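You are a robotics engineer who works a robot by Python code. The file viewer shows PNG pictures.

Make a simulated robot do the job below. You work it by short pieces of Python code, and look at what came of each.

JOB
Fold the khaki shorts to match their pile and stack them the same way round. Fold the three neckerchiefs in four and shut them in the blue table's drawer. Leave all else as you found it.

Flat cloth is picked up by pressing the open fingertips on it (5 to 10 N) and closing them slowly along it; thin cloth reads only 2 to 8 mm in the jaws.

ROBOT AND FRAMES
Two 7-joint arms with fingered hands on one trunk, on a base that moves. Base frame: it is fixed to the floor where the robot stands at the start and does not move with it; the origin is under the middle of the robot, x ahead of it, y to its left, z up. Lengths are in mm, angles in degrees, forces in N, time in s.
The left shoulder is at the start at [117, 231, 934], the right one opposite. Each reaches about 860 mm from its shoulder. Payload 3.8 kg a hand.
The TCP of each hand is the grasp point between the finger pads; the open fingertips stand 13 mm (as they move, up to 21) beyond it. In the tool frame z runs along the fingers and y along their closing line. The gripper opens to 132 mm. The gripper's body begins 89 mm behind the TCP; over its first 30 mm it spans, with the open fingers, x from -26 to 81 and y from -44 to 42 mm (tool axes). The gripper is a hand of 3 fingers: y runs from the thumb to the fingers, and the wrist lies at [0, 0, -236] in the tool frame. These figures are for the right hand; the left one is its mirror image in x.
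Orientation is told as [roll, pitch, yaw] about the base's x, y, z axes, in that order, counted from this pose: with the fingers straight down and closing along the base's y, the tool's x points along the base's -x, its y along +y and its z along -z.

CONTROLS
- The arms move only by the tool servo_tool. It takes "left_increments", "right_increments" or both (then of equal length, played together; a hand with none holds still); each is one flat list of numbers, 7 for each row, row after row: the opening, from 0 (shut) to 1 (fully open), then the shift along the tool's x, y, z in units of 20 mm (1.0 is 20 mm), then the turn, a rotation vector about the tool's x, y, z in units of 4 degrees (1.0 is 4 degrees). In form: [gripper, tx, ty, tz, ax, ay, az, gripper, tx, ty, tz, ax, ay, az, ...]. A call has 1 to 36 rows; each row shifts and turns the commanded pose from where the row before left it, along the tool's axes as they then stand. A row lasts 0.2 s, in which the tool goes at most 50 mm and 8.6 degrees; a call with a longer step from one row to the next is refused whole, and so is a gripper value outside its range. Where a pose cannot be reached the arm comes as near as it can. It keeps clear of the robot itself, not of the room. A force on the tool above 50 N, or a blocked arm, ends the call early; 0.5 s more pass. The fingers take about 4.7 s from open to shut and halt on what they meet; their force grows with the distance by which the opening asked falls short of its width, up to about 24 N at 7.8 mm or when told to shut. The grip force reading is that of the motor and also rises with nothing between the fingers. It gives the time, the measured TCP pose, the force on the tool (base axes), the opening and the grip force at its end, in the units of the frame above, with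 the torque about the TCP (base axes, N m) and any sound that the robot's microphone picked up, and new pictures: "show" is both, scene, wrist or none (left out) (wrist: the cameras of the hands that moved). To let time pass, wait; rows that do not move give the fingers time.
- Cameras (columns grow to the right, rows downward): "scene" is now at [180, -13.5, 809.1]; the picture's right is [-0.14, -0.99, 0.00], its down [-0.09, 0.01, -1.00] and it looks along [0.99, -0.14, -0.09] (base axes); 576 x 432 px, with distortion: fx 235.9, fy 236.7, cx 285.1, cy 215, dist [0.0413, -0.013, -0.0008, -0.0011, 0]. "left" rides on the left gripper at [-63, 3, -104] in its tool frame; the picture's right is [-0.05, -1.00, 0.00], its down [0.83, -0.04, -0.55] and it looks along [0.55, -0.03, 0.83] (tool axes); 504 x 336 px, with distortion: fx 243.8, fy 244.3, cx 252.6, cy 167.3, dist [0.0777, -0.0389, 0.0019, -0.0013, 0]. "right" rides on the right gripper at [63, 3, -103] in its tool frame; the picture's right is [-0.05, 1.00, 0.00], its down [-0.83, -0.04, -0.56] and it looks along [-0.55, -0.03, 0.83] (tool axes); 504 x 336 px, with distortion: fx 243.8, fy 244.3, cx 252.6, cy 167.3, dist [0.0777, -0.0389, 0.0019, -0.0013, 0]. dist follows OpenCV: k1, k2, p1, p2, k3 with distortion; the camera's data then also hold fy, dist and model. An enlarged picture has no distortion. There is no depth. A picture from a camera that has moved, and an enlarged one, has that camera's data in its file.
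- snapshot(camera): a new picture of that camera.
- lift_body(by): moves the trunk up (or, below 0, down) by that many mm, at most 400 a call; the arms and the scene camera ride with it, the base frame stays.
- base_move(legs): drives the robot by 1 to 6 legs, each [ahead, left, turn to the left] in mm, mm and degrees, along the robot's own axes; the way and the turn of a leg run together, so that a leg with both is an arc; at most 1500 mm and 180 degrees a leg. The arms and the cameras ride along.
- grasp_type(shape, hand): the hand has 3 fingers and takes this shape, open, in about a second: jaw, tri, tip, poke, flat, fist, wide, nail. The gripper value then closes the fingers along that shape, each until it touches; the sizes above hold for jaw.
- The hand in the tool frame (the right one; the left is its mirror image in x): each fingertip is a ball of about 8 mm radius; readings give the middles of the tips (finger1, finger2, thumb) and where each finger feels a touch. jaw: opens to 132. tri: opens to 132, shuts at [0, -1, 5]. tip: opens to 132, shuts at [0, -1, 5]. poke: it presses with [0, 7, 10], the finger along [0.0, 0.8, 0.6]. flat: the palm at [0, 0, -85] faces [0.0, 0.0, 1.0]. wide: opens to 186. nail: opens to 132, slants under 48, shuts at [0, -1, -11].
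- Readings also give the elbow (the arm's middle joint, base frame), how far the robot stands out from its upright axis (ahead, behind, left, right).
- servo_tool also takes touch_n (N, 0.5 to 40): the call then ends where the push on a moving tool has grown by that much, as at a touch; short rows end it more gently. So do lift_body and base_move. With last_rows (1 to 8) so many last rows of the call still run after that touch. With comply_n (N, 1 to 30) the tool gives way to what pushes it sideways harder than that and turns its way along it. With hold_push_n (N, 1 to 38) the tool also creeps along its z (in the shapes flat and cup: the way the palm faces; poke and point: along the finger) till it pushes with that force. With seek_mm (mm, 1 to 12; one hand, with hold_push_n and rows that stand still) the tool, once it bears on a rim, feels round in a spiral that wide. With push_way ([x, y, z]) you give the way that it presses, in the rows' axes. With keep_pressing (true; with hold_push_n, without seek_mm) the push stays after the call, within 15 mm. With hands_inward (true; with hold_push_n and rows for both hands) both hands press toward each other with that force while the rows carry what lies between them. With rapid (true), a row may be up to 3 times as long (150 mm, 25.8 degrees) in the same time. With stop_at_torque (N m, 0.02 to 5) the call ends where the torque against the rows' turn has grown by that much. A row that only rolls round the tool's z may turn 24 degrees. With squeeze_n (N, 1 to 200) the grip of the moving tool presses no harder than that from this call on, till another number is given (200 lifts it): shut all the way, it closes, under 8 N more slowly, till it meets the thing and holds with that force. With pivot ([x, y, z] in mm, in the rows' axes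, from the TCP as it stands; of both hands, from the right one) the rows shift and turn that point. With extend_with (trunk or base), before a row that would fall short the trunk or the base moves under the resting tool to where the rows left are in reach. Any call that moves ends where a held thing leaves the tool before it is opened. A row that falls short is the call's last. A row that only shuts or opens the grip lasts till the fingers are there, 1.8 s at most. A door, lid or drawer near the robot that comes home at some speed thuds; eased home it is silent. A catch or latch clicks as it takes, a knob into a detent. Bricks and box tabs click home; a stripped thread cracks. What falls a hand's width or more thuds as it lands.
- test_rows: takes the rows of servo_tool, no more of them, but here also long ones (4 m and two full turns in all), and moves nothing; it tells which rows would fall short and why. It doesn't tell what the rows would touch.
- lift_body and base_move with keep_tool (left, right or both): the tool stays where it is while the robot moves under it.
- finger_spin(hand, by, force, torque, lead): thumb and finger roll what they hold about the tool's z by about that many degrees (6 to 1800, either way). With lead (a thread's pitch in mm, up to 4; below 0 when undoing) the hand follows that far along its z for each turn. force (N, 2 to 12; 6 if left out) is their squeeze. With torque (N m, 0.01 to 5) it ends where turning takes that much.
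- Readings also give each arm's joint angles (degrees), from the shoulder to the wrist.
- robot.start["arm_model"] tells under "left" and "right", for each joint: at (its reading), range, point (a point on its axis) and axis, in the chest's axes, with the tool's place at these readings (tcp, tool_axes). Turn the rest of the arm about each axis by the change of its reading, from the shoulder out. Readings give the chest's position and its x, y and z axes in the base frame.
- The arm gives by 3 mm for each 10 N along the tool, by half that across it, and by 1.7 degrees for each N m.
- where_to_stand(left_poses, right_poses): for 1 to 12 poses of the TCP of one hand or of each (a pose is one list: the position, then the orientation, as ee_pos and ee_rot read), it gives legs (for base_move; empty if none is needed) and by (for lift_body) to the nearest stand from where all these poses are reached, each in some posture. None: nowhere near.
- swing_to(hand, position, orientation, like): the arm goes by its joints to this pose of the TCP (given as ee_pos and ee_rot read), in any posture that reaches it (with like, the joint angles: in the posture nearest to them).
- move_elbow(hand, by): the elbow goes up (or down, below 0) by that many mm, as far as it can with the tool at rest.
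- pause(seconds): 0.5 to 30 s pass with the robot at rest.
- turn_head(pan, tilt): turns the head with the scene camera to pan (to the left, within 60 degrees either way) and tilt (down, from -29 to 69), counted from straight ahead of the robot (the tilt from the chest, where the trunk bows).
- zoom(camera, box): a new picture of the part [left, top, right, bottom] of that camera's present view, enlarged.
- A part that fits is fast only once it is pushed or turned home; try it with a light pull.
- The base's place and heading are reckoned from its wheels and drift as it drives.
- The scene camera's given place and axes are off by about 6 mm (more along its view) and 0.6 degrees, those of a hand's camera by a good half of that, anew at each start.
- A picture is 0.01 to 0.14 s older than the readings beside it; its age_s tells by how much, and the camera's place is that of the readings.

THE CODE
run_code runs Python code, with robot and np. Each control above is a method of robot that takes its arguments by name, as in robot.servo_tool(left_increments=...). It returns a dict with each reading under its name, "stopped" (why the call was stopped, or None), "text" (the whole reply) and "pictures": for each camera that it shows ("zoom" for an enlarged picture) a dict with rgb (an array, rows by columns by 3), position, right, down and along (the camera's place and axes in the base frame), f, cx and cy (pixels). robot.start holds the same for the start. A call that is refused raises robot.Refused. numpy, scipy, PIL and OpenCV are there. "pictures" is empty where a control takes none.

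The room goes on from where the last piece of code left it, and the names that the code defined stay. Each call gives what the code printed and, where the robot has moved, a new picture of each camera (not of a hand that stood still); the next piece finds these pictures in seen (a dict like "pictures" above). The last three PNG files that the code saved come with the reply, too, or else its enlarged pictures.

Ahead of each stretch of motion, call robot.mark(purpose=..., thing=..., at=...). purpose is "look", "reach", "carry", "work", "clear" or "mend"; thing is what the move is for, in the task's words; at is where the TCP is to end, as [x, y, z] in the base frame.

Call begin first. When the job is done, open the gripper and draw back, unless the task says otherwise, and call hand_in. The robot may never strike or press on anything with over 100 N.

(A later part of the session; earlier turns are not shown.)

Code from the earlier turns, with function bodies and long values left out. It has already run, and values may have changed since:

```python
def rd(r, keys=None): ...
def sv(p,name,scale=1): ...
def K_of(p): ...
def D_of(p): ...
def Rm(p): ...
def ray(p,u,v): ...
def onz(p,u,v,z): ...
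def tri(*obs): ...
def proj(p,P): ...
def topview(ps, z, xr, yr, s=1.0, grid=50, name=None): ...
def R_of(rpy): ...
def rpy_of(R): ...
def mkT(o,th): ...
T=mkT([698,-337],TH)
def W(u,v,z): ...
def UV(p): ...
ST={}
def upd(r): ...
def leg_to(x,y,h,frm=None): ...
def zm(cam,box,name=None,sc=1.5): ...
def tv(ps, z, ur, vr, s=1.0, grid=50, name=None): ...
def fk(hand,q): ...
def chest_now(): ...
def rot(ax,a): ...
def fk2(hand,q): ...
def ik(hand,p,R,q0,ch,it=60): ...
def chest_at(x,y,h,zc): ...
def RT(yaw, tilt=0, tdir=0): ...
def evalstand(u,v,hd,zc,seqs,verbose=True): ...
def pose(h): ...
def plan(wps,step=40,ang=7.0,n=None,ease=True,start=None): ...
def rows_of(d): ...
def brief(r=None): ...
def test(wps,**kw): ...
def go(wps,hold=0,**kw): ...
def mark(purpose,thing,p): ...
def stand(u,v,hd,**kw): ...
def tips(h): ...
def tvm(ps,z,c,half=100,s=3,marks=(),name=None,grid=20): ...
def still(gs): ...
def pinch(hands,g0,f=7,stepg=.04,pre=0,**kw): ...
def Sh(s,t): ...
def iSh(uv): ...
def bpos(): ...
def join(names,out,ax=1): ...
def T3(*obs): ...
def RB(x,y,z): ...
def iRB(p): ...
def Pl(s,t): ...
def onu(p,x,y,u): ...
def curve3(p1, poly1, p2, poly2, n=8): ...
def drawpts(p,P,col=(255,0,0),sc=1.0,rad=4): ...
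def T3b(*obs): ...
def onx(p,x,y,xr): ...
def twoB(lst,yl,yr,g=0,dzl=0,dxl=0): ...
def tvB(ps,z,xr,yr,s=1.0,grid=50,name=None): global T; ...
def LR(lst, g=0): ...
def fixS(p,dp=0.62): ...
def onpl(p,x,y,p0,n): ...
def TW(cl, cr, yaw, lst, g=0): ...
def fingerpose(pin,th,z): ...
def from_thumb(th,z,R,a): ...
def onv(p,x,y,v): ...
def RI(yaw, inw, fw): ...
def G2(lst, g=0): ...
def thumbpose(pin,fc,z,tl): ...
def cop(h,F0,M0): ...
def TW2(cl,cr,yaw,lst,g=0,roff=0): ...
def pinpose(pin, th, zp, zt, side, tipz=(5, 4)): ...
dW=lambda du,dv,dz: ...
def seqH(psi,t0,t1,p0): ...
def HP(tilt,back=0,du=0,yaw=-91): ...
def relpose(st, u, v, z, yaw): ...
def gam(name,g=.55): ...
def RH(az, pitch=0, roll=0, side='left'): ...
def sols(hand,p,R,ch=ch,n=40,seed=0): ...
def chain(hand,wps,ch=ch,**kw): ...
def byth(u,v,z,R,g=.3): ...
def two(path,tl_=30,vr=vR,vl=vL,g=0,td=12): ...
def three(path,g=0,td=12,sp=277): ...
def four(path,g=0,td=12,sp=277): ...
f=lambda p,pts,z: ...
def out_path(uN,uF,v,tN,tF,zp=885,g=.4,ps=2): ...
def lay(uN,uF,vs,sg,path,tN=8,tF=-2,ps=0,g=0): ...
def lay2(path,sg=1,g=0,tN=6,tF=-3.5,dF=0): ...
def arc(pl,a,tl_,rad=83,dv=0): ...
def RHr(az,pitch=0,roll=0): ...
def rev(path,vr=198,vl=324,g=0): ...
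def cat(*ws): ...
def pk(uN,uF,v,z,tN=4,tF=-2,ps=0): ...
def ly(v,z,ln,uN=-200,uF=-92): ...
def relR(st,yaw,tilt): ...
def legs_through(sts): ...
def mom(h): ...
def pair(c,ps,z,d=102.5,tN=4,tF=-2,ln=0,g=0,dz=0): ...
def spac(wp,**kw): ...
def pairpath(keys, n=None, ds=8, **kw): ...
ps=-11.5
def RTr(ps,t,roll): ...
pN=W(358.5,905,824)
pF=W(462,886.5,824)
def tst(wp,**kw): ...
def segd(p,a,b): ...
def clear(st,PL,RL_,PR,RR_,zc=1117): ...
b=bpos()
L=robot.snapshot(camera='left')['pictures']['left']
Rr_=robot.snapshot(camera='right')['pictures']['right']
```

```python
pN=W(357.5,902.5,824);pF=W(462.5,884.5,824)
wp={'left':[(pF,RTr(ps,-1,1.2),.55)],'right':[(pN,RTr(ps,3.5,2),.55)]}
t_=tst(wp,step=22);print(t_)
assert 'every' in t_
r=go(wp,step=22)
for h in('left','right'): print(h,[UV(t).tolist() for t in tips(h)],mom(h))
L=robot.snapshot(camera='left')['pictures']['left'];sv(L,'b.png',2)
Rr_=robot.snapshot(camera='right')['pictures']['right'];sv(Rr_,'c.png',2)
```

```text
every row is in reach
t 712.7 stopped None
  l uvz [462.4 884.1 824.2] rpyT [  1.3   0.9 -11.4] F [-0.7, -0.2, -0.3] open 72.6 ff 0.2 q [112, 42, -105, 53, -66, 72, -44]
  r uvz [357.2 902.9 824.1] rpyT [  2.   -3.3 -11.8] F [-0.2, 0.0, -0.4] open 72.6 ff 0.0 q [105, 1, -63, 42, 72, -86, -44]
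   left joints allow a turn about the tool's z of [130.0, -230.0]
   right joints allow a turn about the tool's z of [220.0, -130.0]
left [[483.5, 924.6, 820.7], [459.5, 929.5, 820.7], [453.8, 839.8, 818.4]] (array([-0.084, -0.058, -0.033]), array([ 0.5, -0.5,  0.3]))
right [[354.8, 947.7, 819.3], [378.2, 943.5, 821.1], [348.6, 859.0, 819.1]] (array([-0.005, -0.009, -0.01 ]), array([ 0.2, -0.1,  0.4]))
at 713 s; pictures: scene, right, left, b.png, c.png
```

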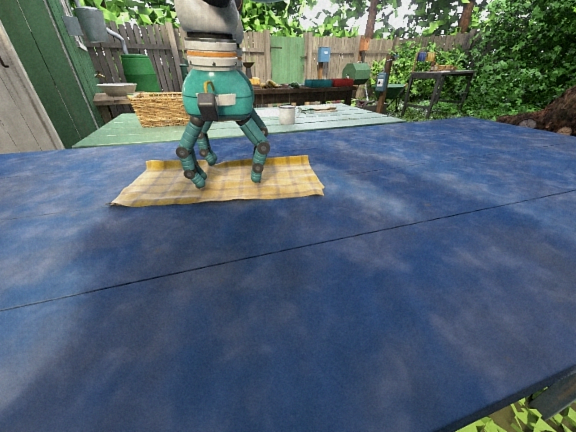

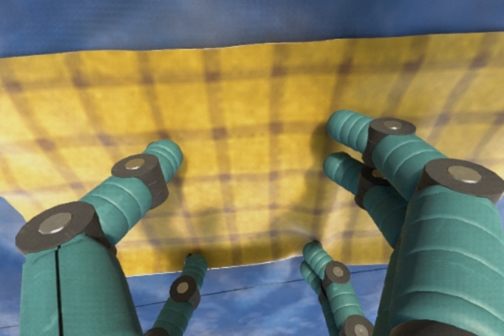

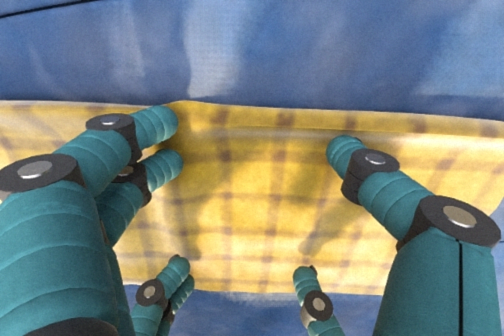

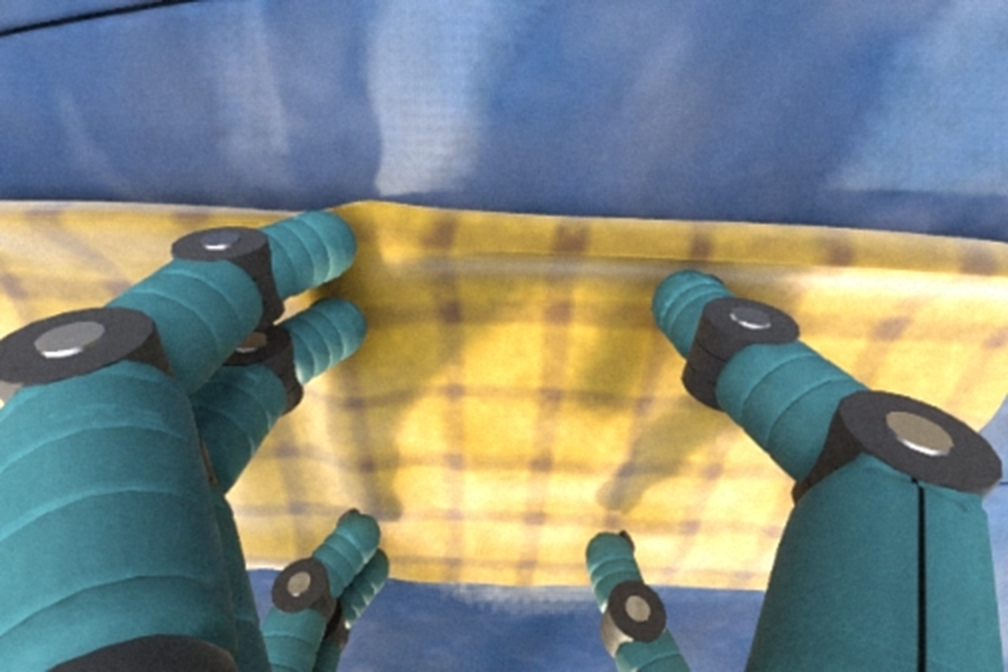

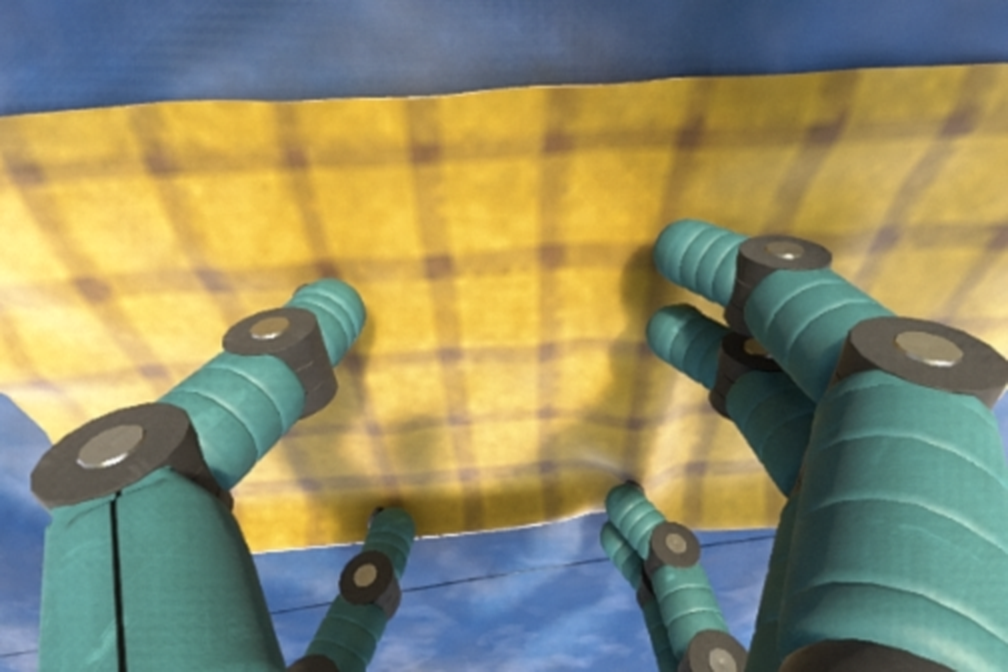

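```python
mark('work','yellow neckerchief',W(357.5,902.5,814))
r=pinch(['left','right'],.55,f=9,pre=5)
if r['stopped'] and 'held thing left' in r['stopped']:
    o={h:ST[h+'_opening']/132 for h in('left','right')};gm=max(o.values())
    gs=[gm]+list(np.arange(gm-.04,.029,-.04))+[0,0,0]
    r=upd(robot.servo_tool(**{h+'_increments':still([min(o[h],g) for g in gs]) for h in o},hold_push_n=9));brief(r)
zm('right',(120,30,380,210),'a.png',2);zm('scene',(140,130,300,230),'b.png',2);zm('left',(170,80,350,230),'c.png',2)
```

```text
t 721.4 stopped None
  l uvz [462.5 884.8 815.8] rpyT [  1.4   0.7 -11.3] F [-0.2, 1.0, 8.9] open 10.9 ff 24.5 q [111, 41, -105, 53, -67, 72, -44]
  r uvz [358.4 903.6 812.1] rpyT [  2.2  -3.7 -11.7] F [1.4, -0.1, 9.0] open 8.6 ff 23.7 q [104, 0, -63, 40, 70, -85, -45]
   left_mean force [-0.37, 0.14, 8.14]
   right_mean force [0.29, 0.24, 7.86]
   left joints allow a turn about the tool's z of [130.0, -230.0]
   right joints allow a turn about the tool's z of [220.0, -120.0]
at 721 s; pictures: scene, right, left, a.png, b.png, c.png
```

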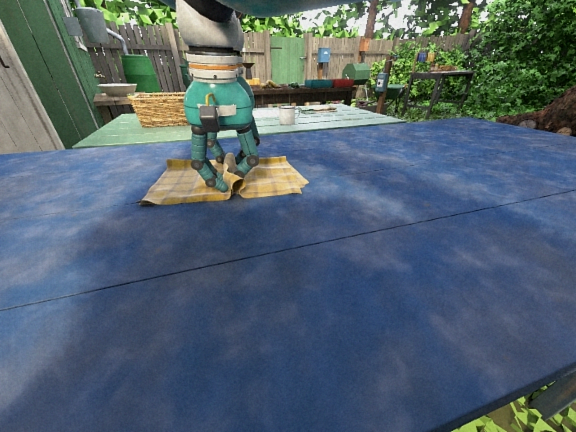

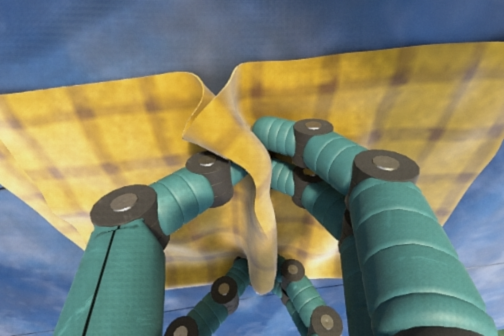

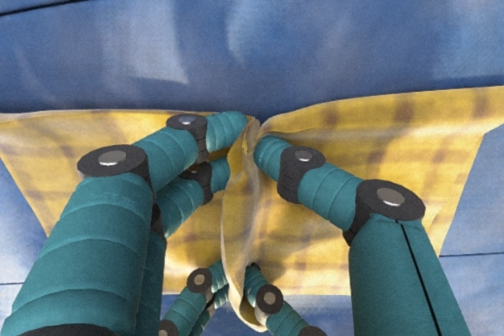

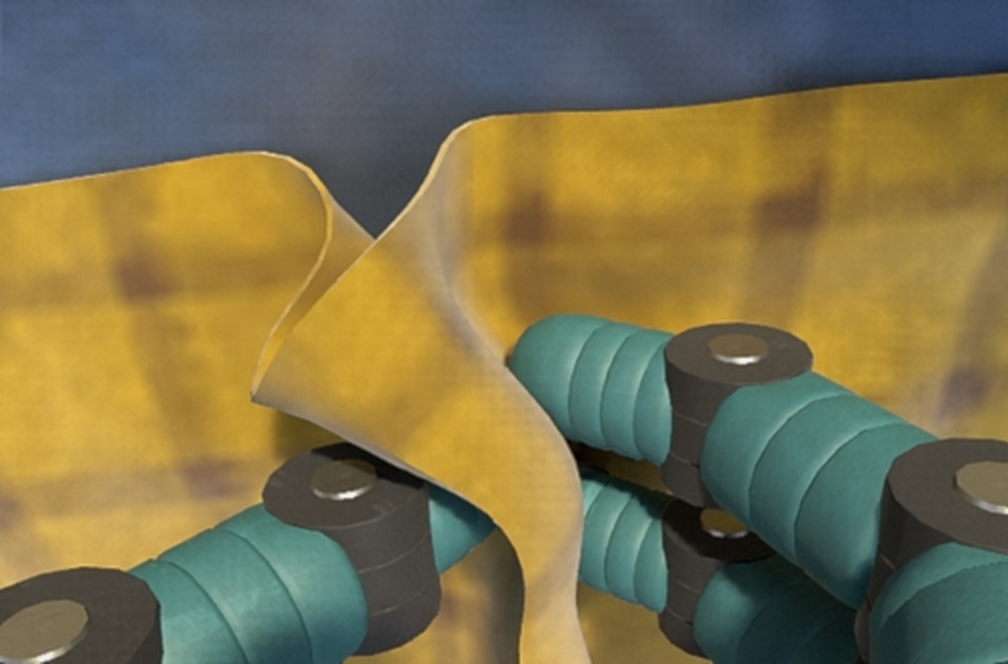

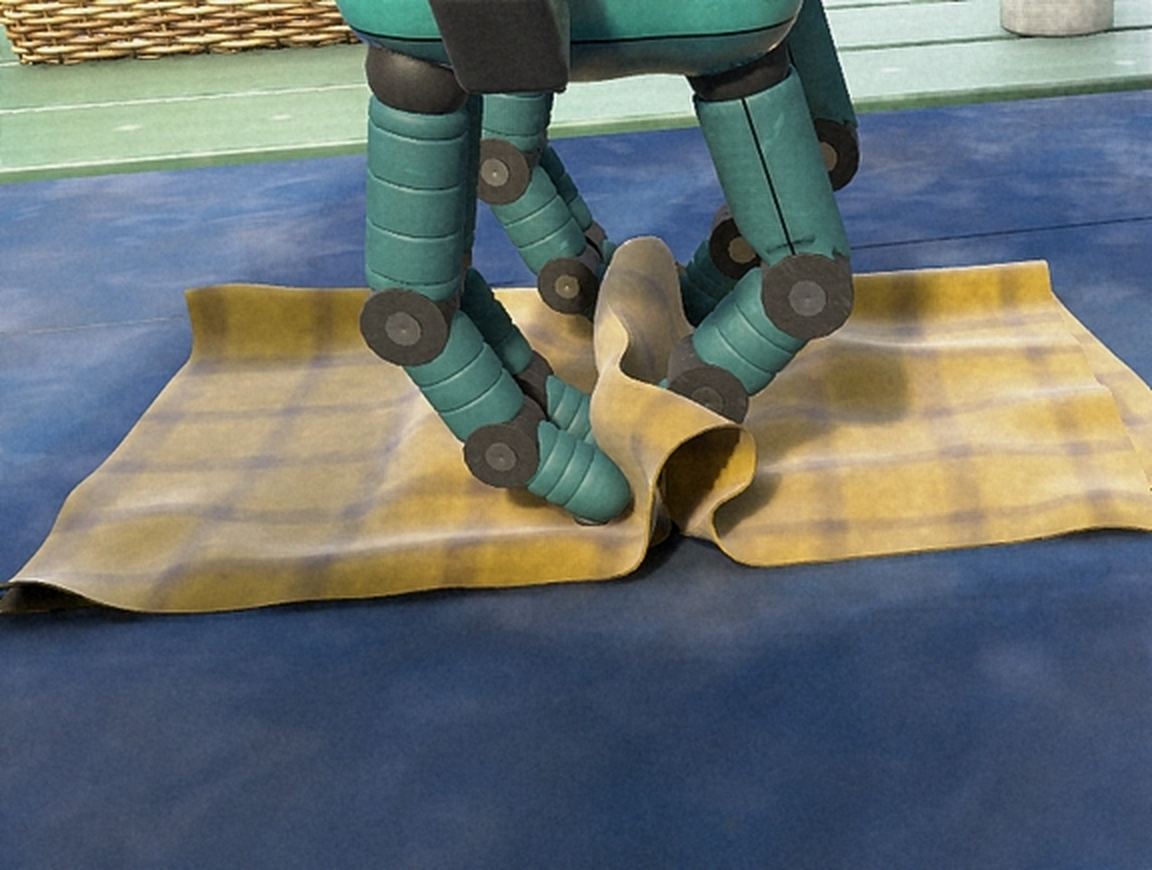

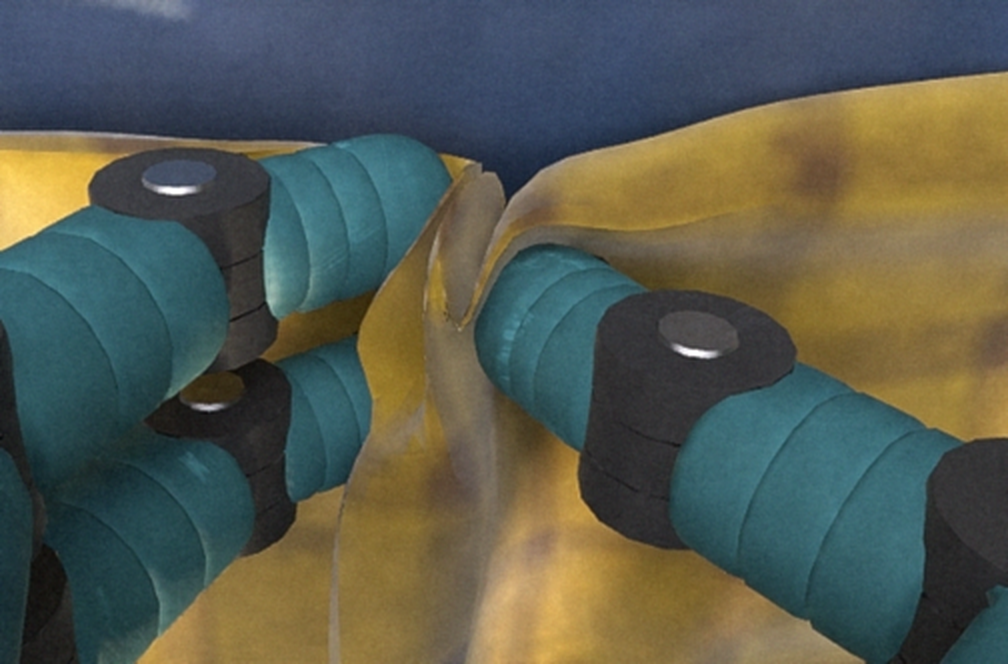

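```python
zm('scene',(218,170,258,200),'a.png',2);gam('a.png',.45)
zm('scene',(265,150,325,205),'b.png',2);gam('b.png',.9)
zm('scene',(130,180,180,215),'c.png',2);gam('c.png',.6)
```

```text
at 721 s; pictures: a.png, b.png, c.png
```

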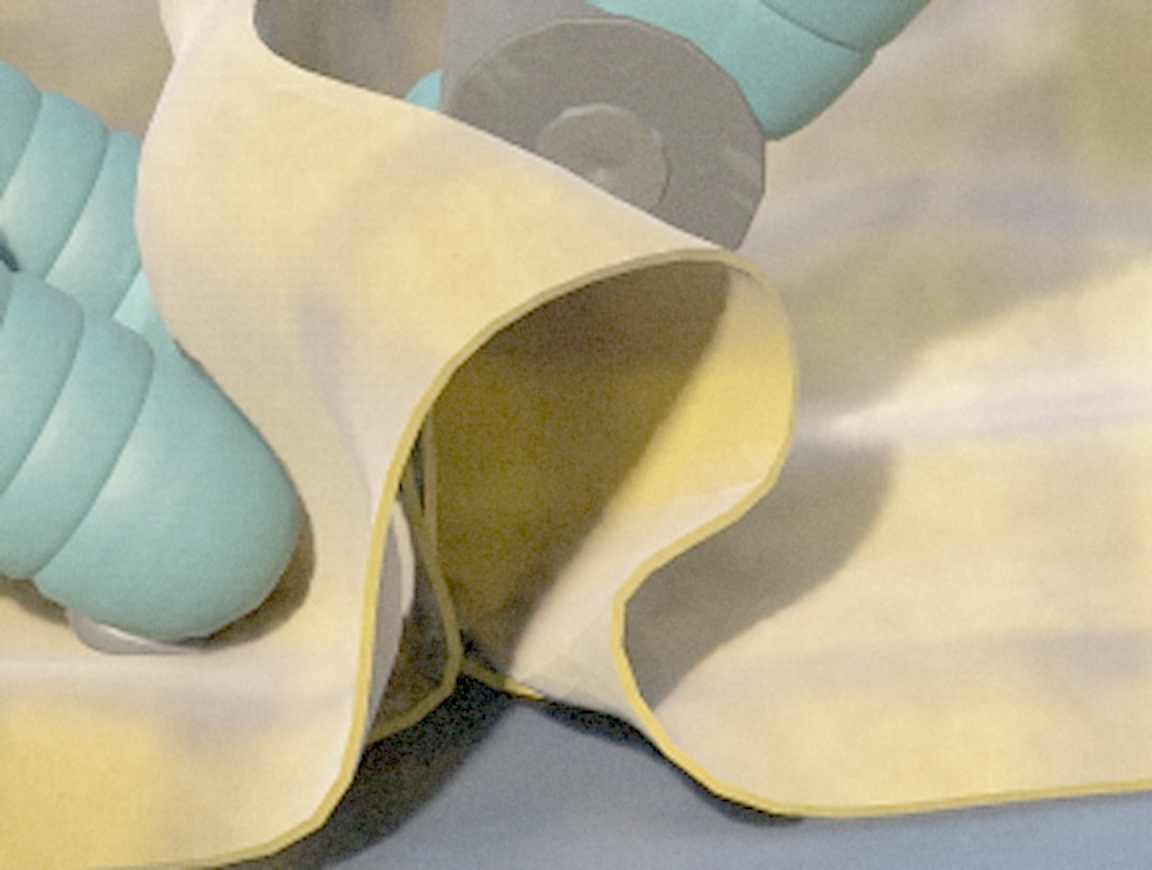

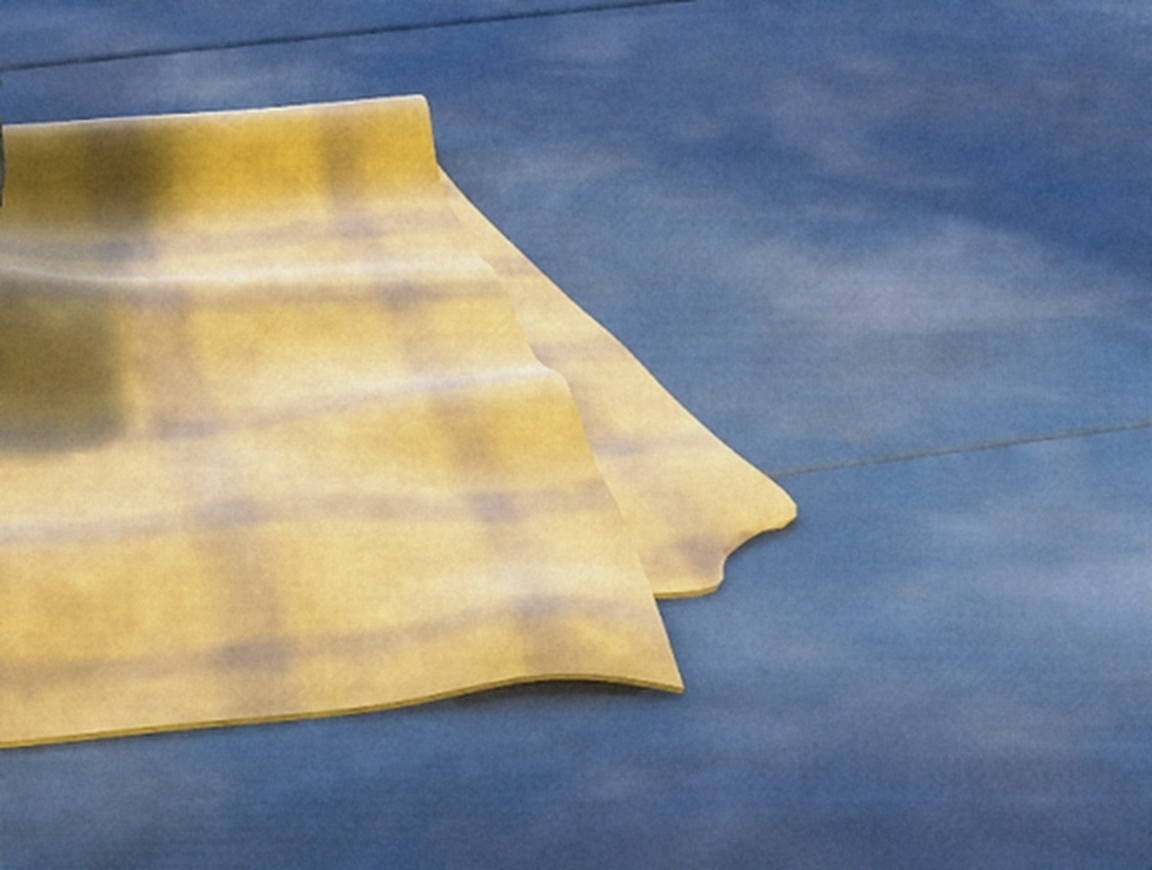

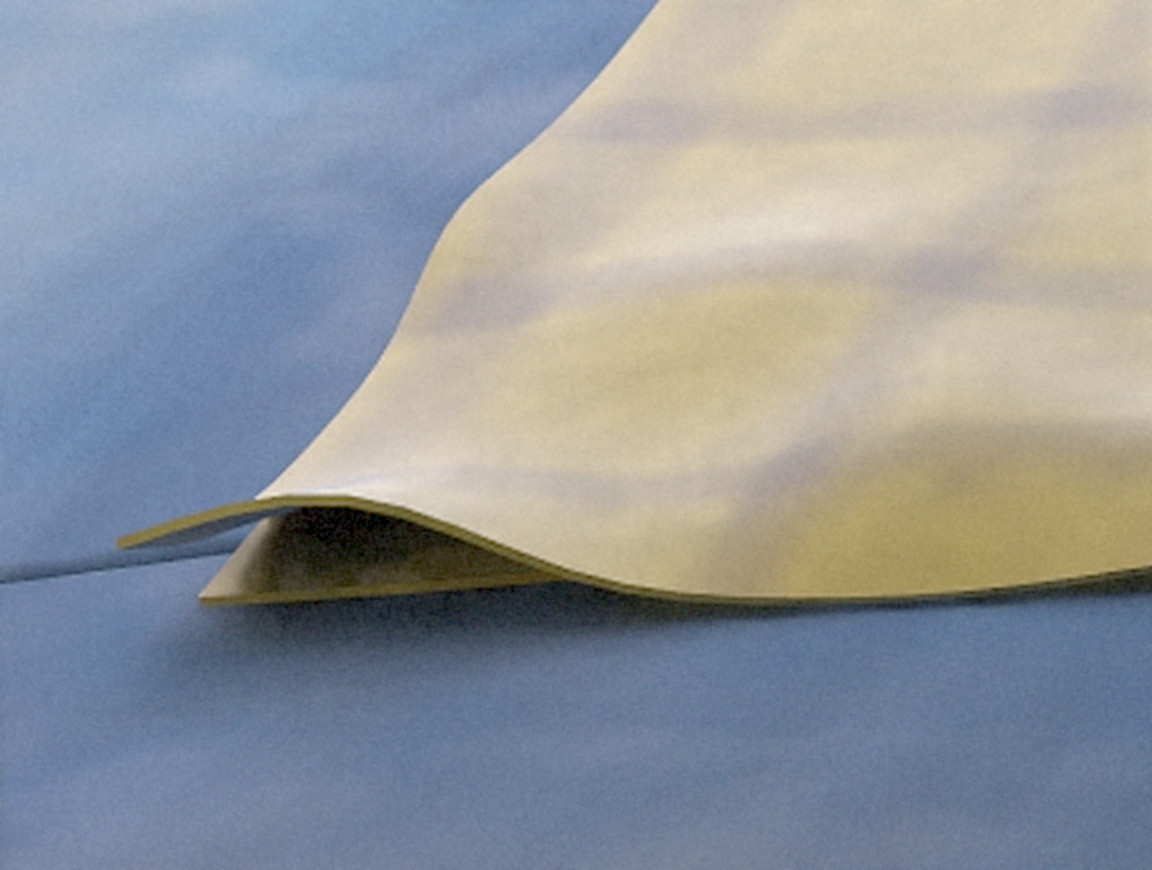

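```python
mark('work','yellow neckerchief',W(360,903,980))
Rl=RTr(ps,-1,0);Rr0=RTr(ps,4,0)
wp={'left':[(W(460.5,885.2,826),pose('left')[1],0),(W(460,885.3,880),Rl,0),(W(460,885.3,982),Rl,0)],'right':[(W(360,903.3,823),pose('right')[1],0),(W(360,903.3,879),Rr0,0),(W(360,903.3,982),Rr0,0)]}
t_=tst(wp,step=14);print(t_);assert 'every' in t_
r=go(wp,step=14)
Z=fixS(zm('scene',(140,20,340,200),'a.png',2),.4);gam('a.png',.8)
L=robot.snapshot(camera='left')['pictures']['left'];sv(L,'b.png',2)
Rr_=robot.snapshot(camera='right')['pictures']['right'];sv(Rr_,'c.png',2)
```

```text
every row is in reach
t 724.7 stopped None
  l uvz [461.3 885.4 977.1] rpyT [  0.    1.2 -11.6] F [-0.7, -0.6, -0.7] open 9.9 ff 24.0 q [124, 47, -100, 53, -64, 87, -46]
  r uvz [361.1 902.8 977.1] rpyT [ -0.1  -3.7 -11.4] F [-0.1, -0.2, -0.8] open 6.2 ff 24.3 q [120, 1, -55, 36, 74, -100, -47]
   left joints allow a turn about the tool's z of [130.0, -190.0]
   right joints allow a turn about the tool's z of [220.0, -120.0]
at 727 s; pictures: scene, right, left, a.png, b.png, c.png
```

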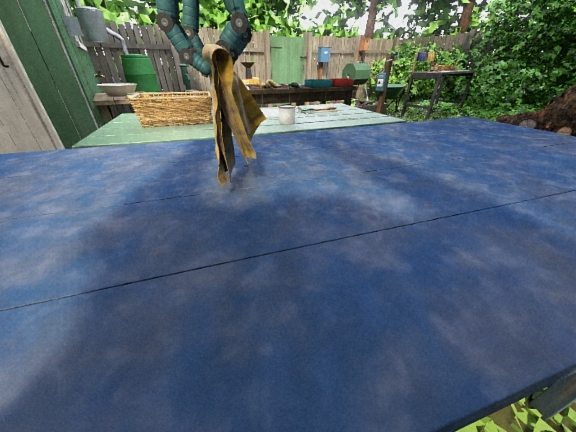

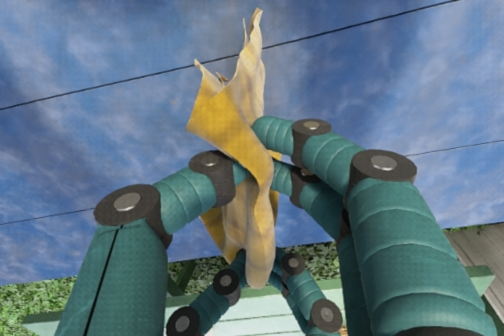

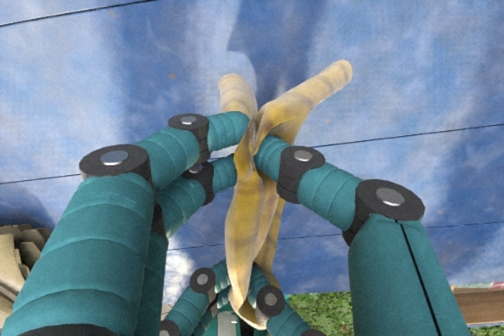

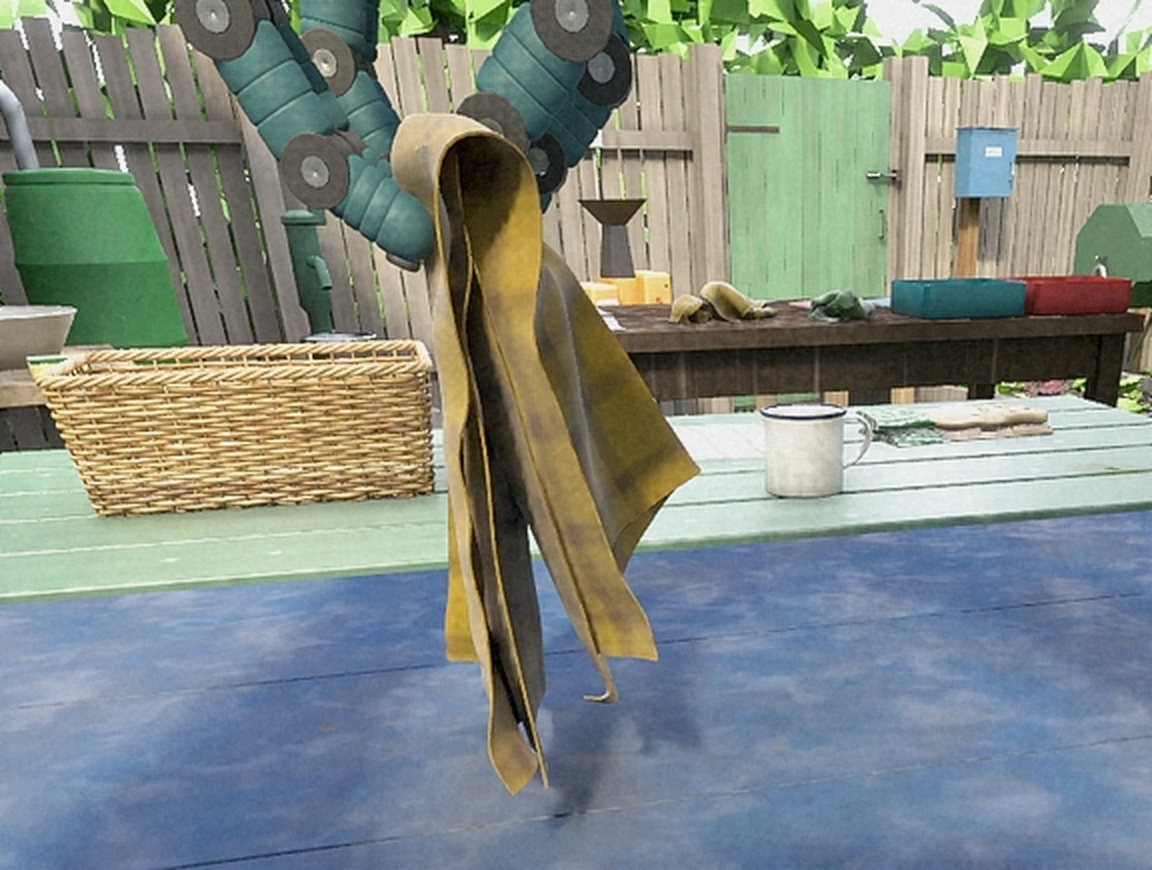

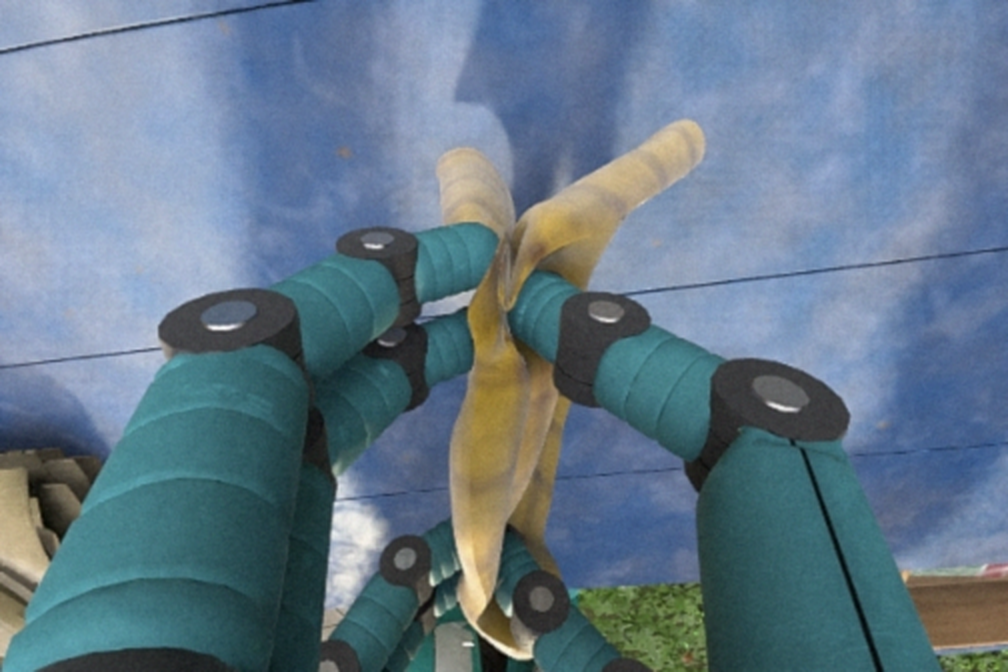

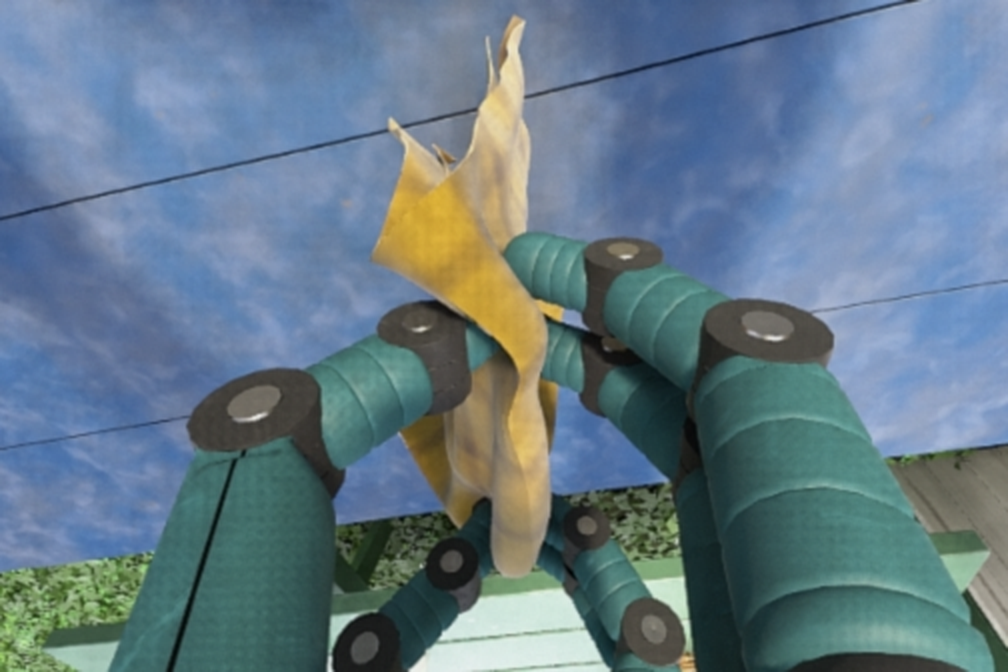

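```python
for nm,a,b,P in [('+out',(515,795),(518,16),Rr_),('+in',(546,787),(488,37),Rr_),('-out',(657,660),(390,120),Rr_),('-in',(610,700),(435,147),Rr_),('+far',(447,660),(455,150),L),('-far',(699,470),(697,128),L)]:
    x,e=T3((Z,a[0]/2,a[1]/2),(P,b[0]/2,b[1]/2));t=UV(pose('right' if P is Rr_ else 'left')[0]);d=x-t
    a_=np.radians(ps);print(nm,x,e,'along %.0f side %.0f down %.0f len %.0f'%(d[0]*np.cos(a_)+d[1]*np.sin(a_),-d[0]*np.sin(a_)+d[1]*np.cos(a_),-d[2],np.linalg.norm(d)))
print(iRB(pose('left')[0]),iRB(pose('right')[0]),bpos())
zm('scene',(195,30,255,110),'a.png',2);gam('a.png',.5)
zm('scene',(205,140,275,195),'b.png',2);gam('b.png',.6)
```

```text
+out [314.2 912.  824.6] [9.4, 9.4] along -48 side -0 down 152 len 160
+in [318.5 899.8 823.4] [7.1, 7.1] along -41 side -11 down 154 len 160
-out [334.1 856.  853.4] [3.8, 3.8] along -17 side -51 down 124 len 135
-in [353.8 867.9 835.5] [3.1, 3.1] along -0 side -36 down 142 len 146
+far [464.7 910.3 820.3] [0.2, 0.2] along -2 side 25 down 157 len 159
-far [472.1 805.4 883.5] [5.3, 5.3] along 27 side -76 down 94 len 124
[641.3 192.4 977.1] [544.  162.8 977.1] [-198.1 1001.7  -26.7]
at 727 s; pictures: a.png, b.png
```

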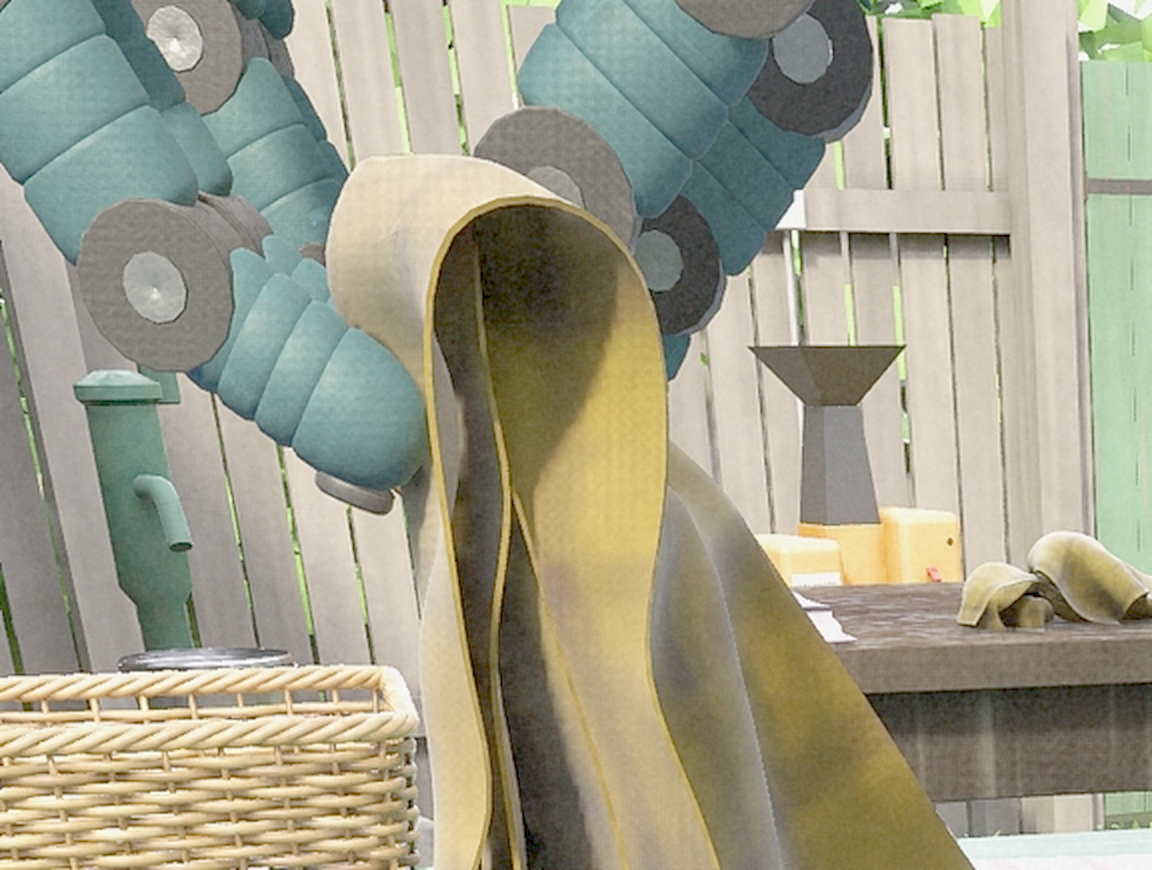

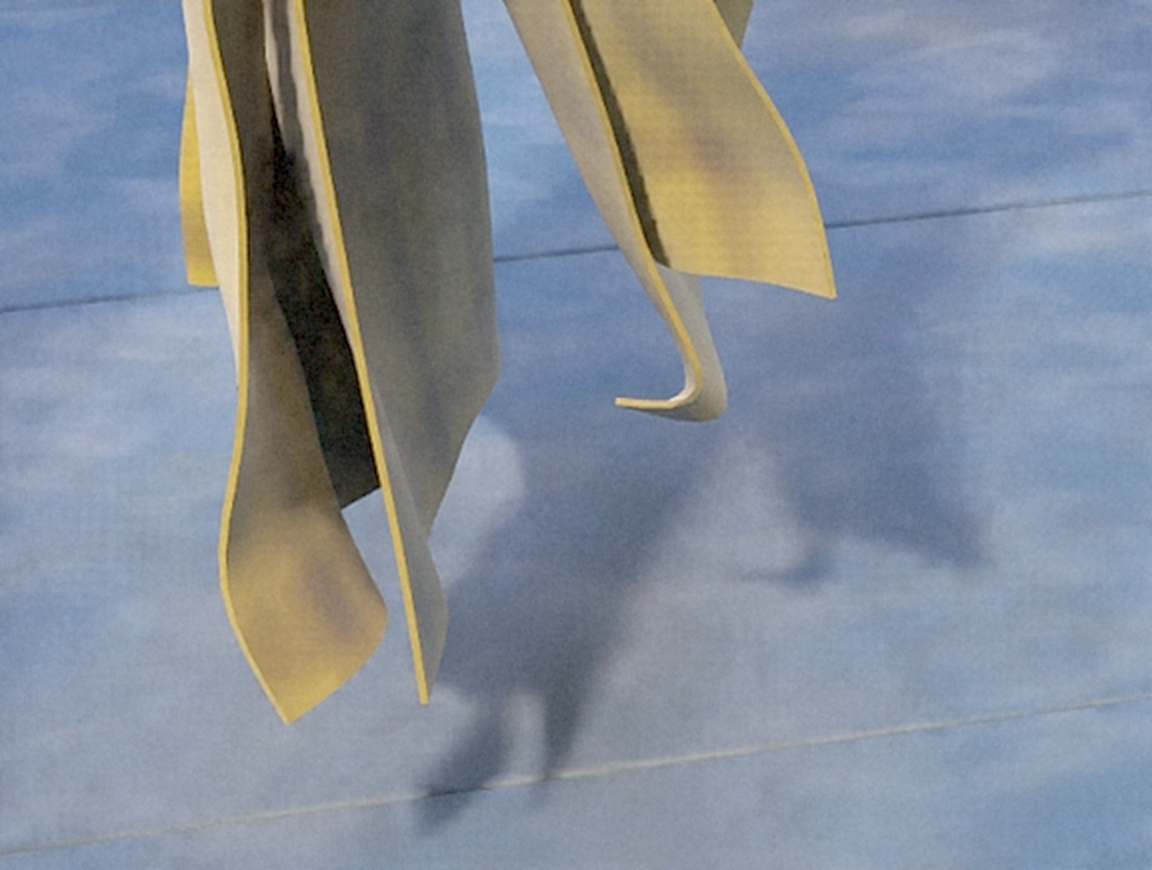

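```python
mark('carry','yellow neckerchief',W(-190,285,945))
r=stand(-266,829,-78);brief()
pl,pr=UV(pose('left')[0]),UV(pose('right')[0]);c0=(pl+pr)/2;ps0=np.degrees(np.arctan2(pl[1]-pr[1],pl[0]-pr[0]));d0=np.linalg.norm(pl-pr);print(c0,ps0,d0)
S=robot.snapshot(camera='scene')['pictures']['scene'];sv(S,'a.png',2);Sx=fixS(S,.4)
```

```text
base [-267.3  830.5] -77.9 None
  l uvz [ 53.9 242.4 976.6] rpyT [ -0.3   1.4 -62.5] F [-1.2, -0.1, -0.6] open 9.8 ff 23.8 q [124, 47, -100, 53, -64, 87, -46]
  r uvz [  4.1 331.1 977. ] rpyT [ -0.1  -3.7 -62.4] F [-0.2, -0.2, -0.3] open 6.2 ff 23.5 q [120, 1, -55, 36, 74, -100, -47]
[ 29.   286.75 976.8 ] -60.688269618173415 101.72457913405198
at 730 s; pictures: scene, right, left, a.png
```

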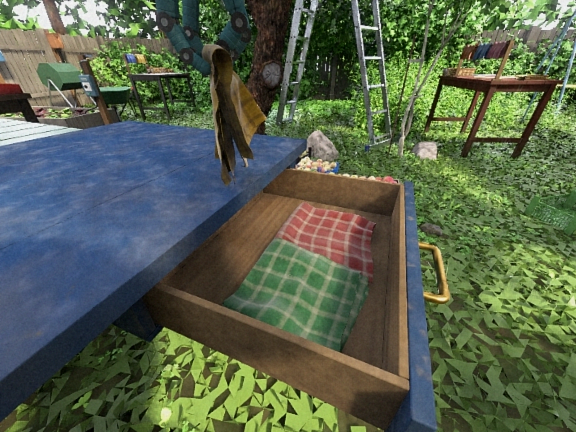

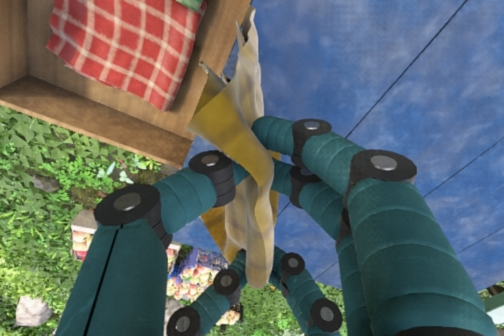

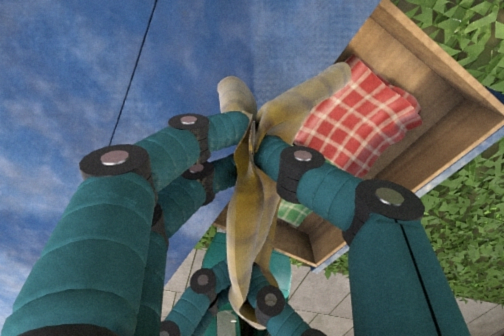

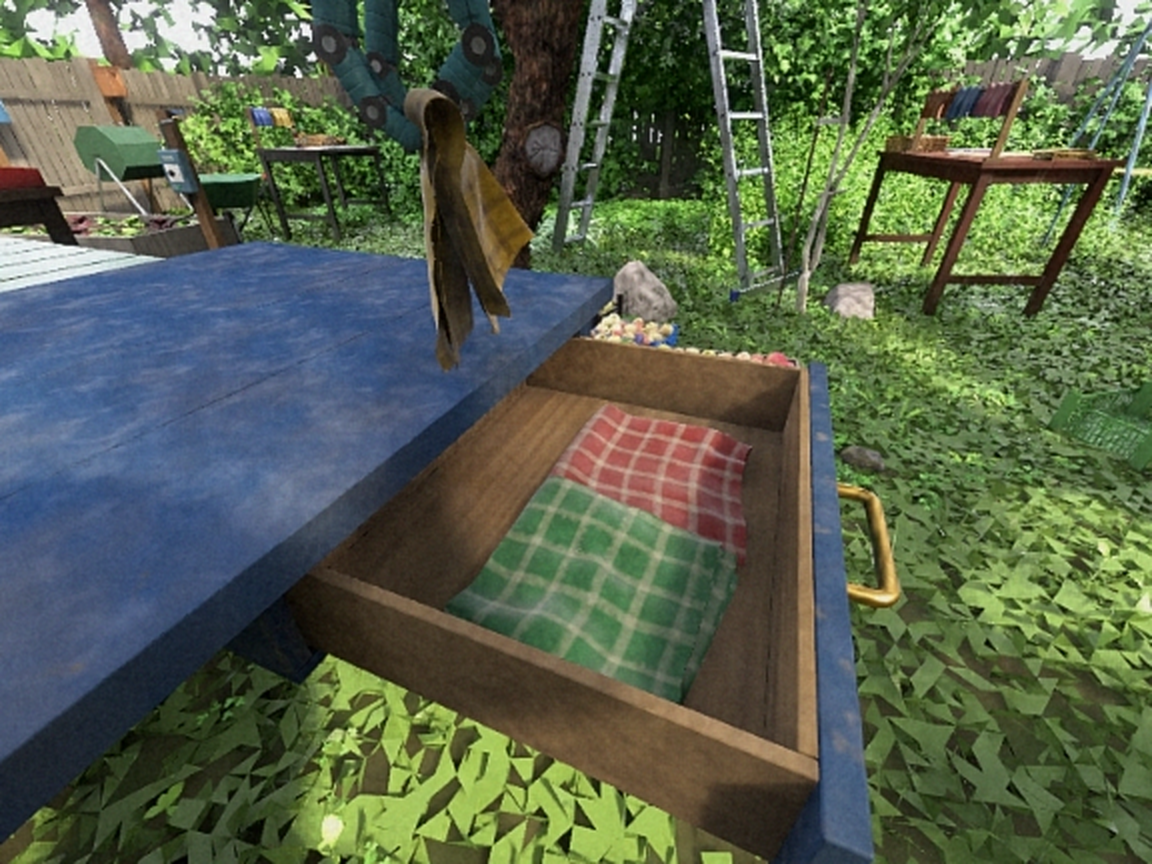

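```python
print('S front inner',f(Sx,[(798,755),(799,372)],752),'S left wall inner',f(Sx,[(322,566),(798,755)],752))
wp=pairpath([(c0[0],c0[1],-61.3,977,0),(-50,290,-33,978,0),(-122,285,-8,972,0),(-141,280,-2.7,945,0)],ds=15,d=101.7,tN=5,tF=0)
t_=tst(wp,step=22,ang=4.5);print(t_,spac(wp,step=22,ang=4.5));assert 'every' in t_
r=go(wp,step=22,ang=4.5)
S=robot.snapshot(camera='scene')['pictures']['scene'];sv(S,'a.png',2);Sx=fixS(S,.4)
L=robot.snapshot(camera='left')['pictures']['left'];sv(L,'b.png',2)
Rr_=robot.snapshot(camera='right')['pictures']['right'];sv(Rr_,'c.png',2)
```

```text
S front inner [[-270.0, 516.0], [-288.0, 109.0]] S left wall inner [[-8.0, 504.0], [-270.0, 516.0]]
every row is in reach [101.7 101.8 101.7 101.7 101.7 101.7 101.7 101.7 101.7 101.7 101.7 101.7
 101.7 101.7 101.7 101.7]
t 735.3 stopped None
  l uvz [-91.3 276.9 945. ] rpyT [-0.2  0.2 -2.6] F [-0.5, 0.2, -0.9] open 9.8 ff 24.1 q [131, 40, -107, 72, -60, 74, 36]
  r uvz [-192.5  282.4  944.9] rpyT [ 0.2 -5.1 -2.6] F [-0.1, 0.1, -0.4] open 6.1 ff 23.2 q [101, 38, -55, 82, 84, -100, -102]
   left joints allow a turn about the tool's z of [210.0, -150.0]
   right joints allow a turn about the tool's z of [270.0, -70.0]
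at 737 s; pictures: scene, right, left, a.png, b.png, c.png
```

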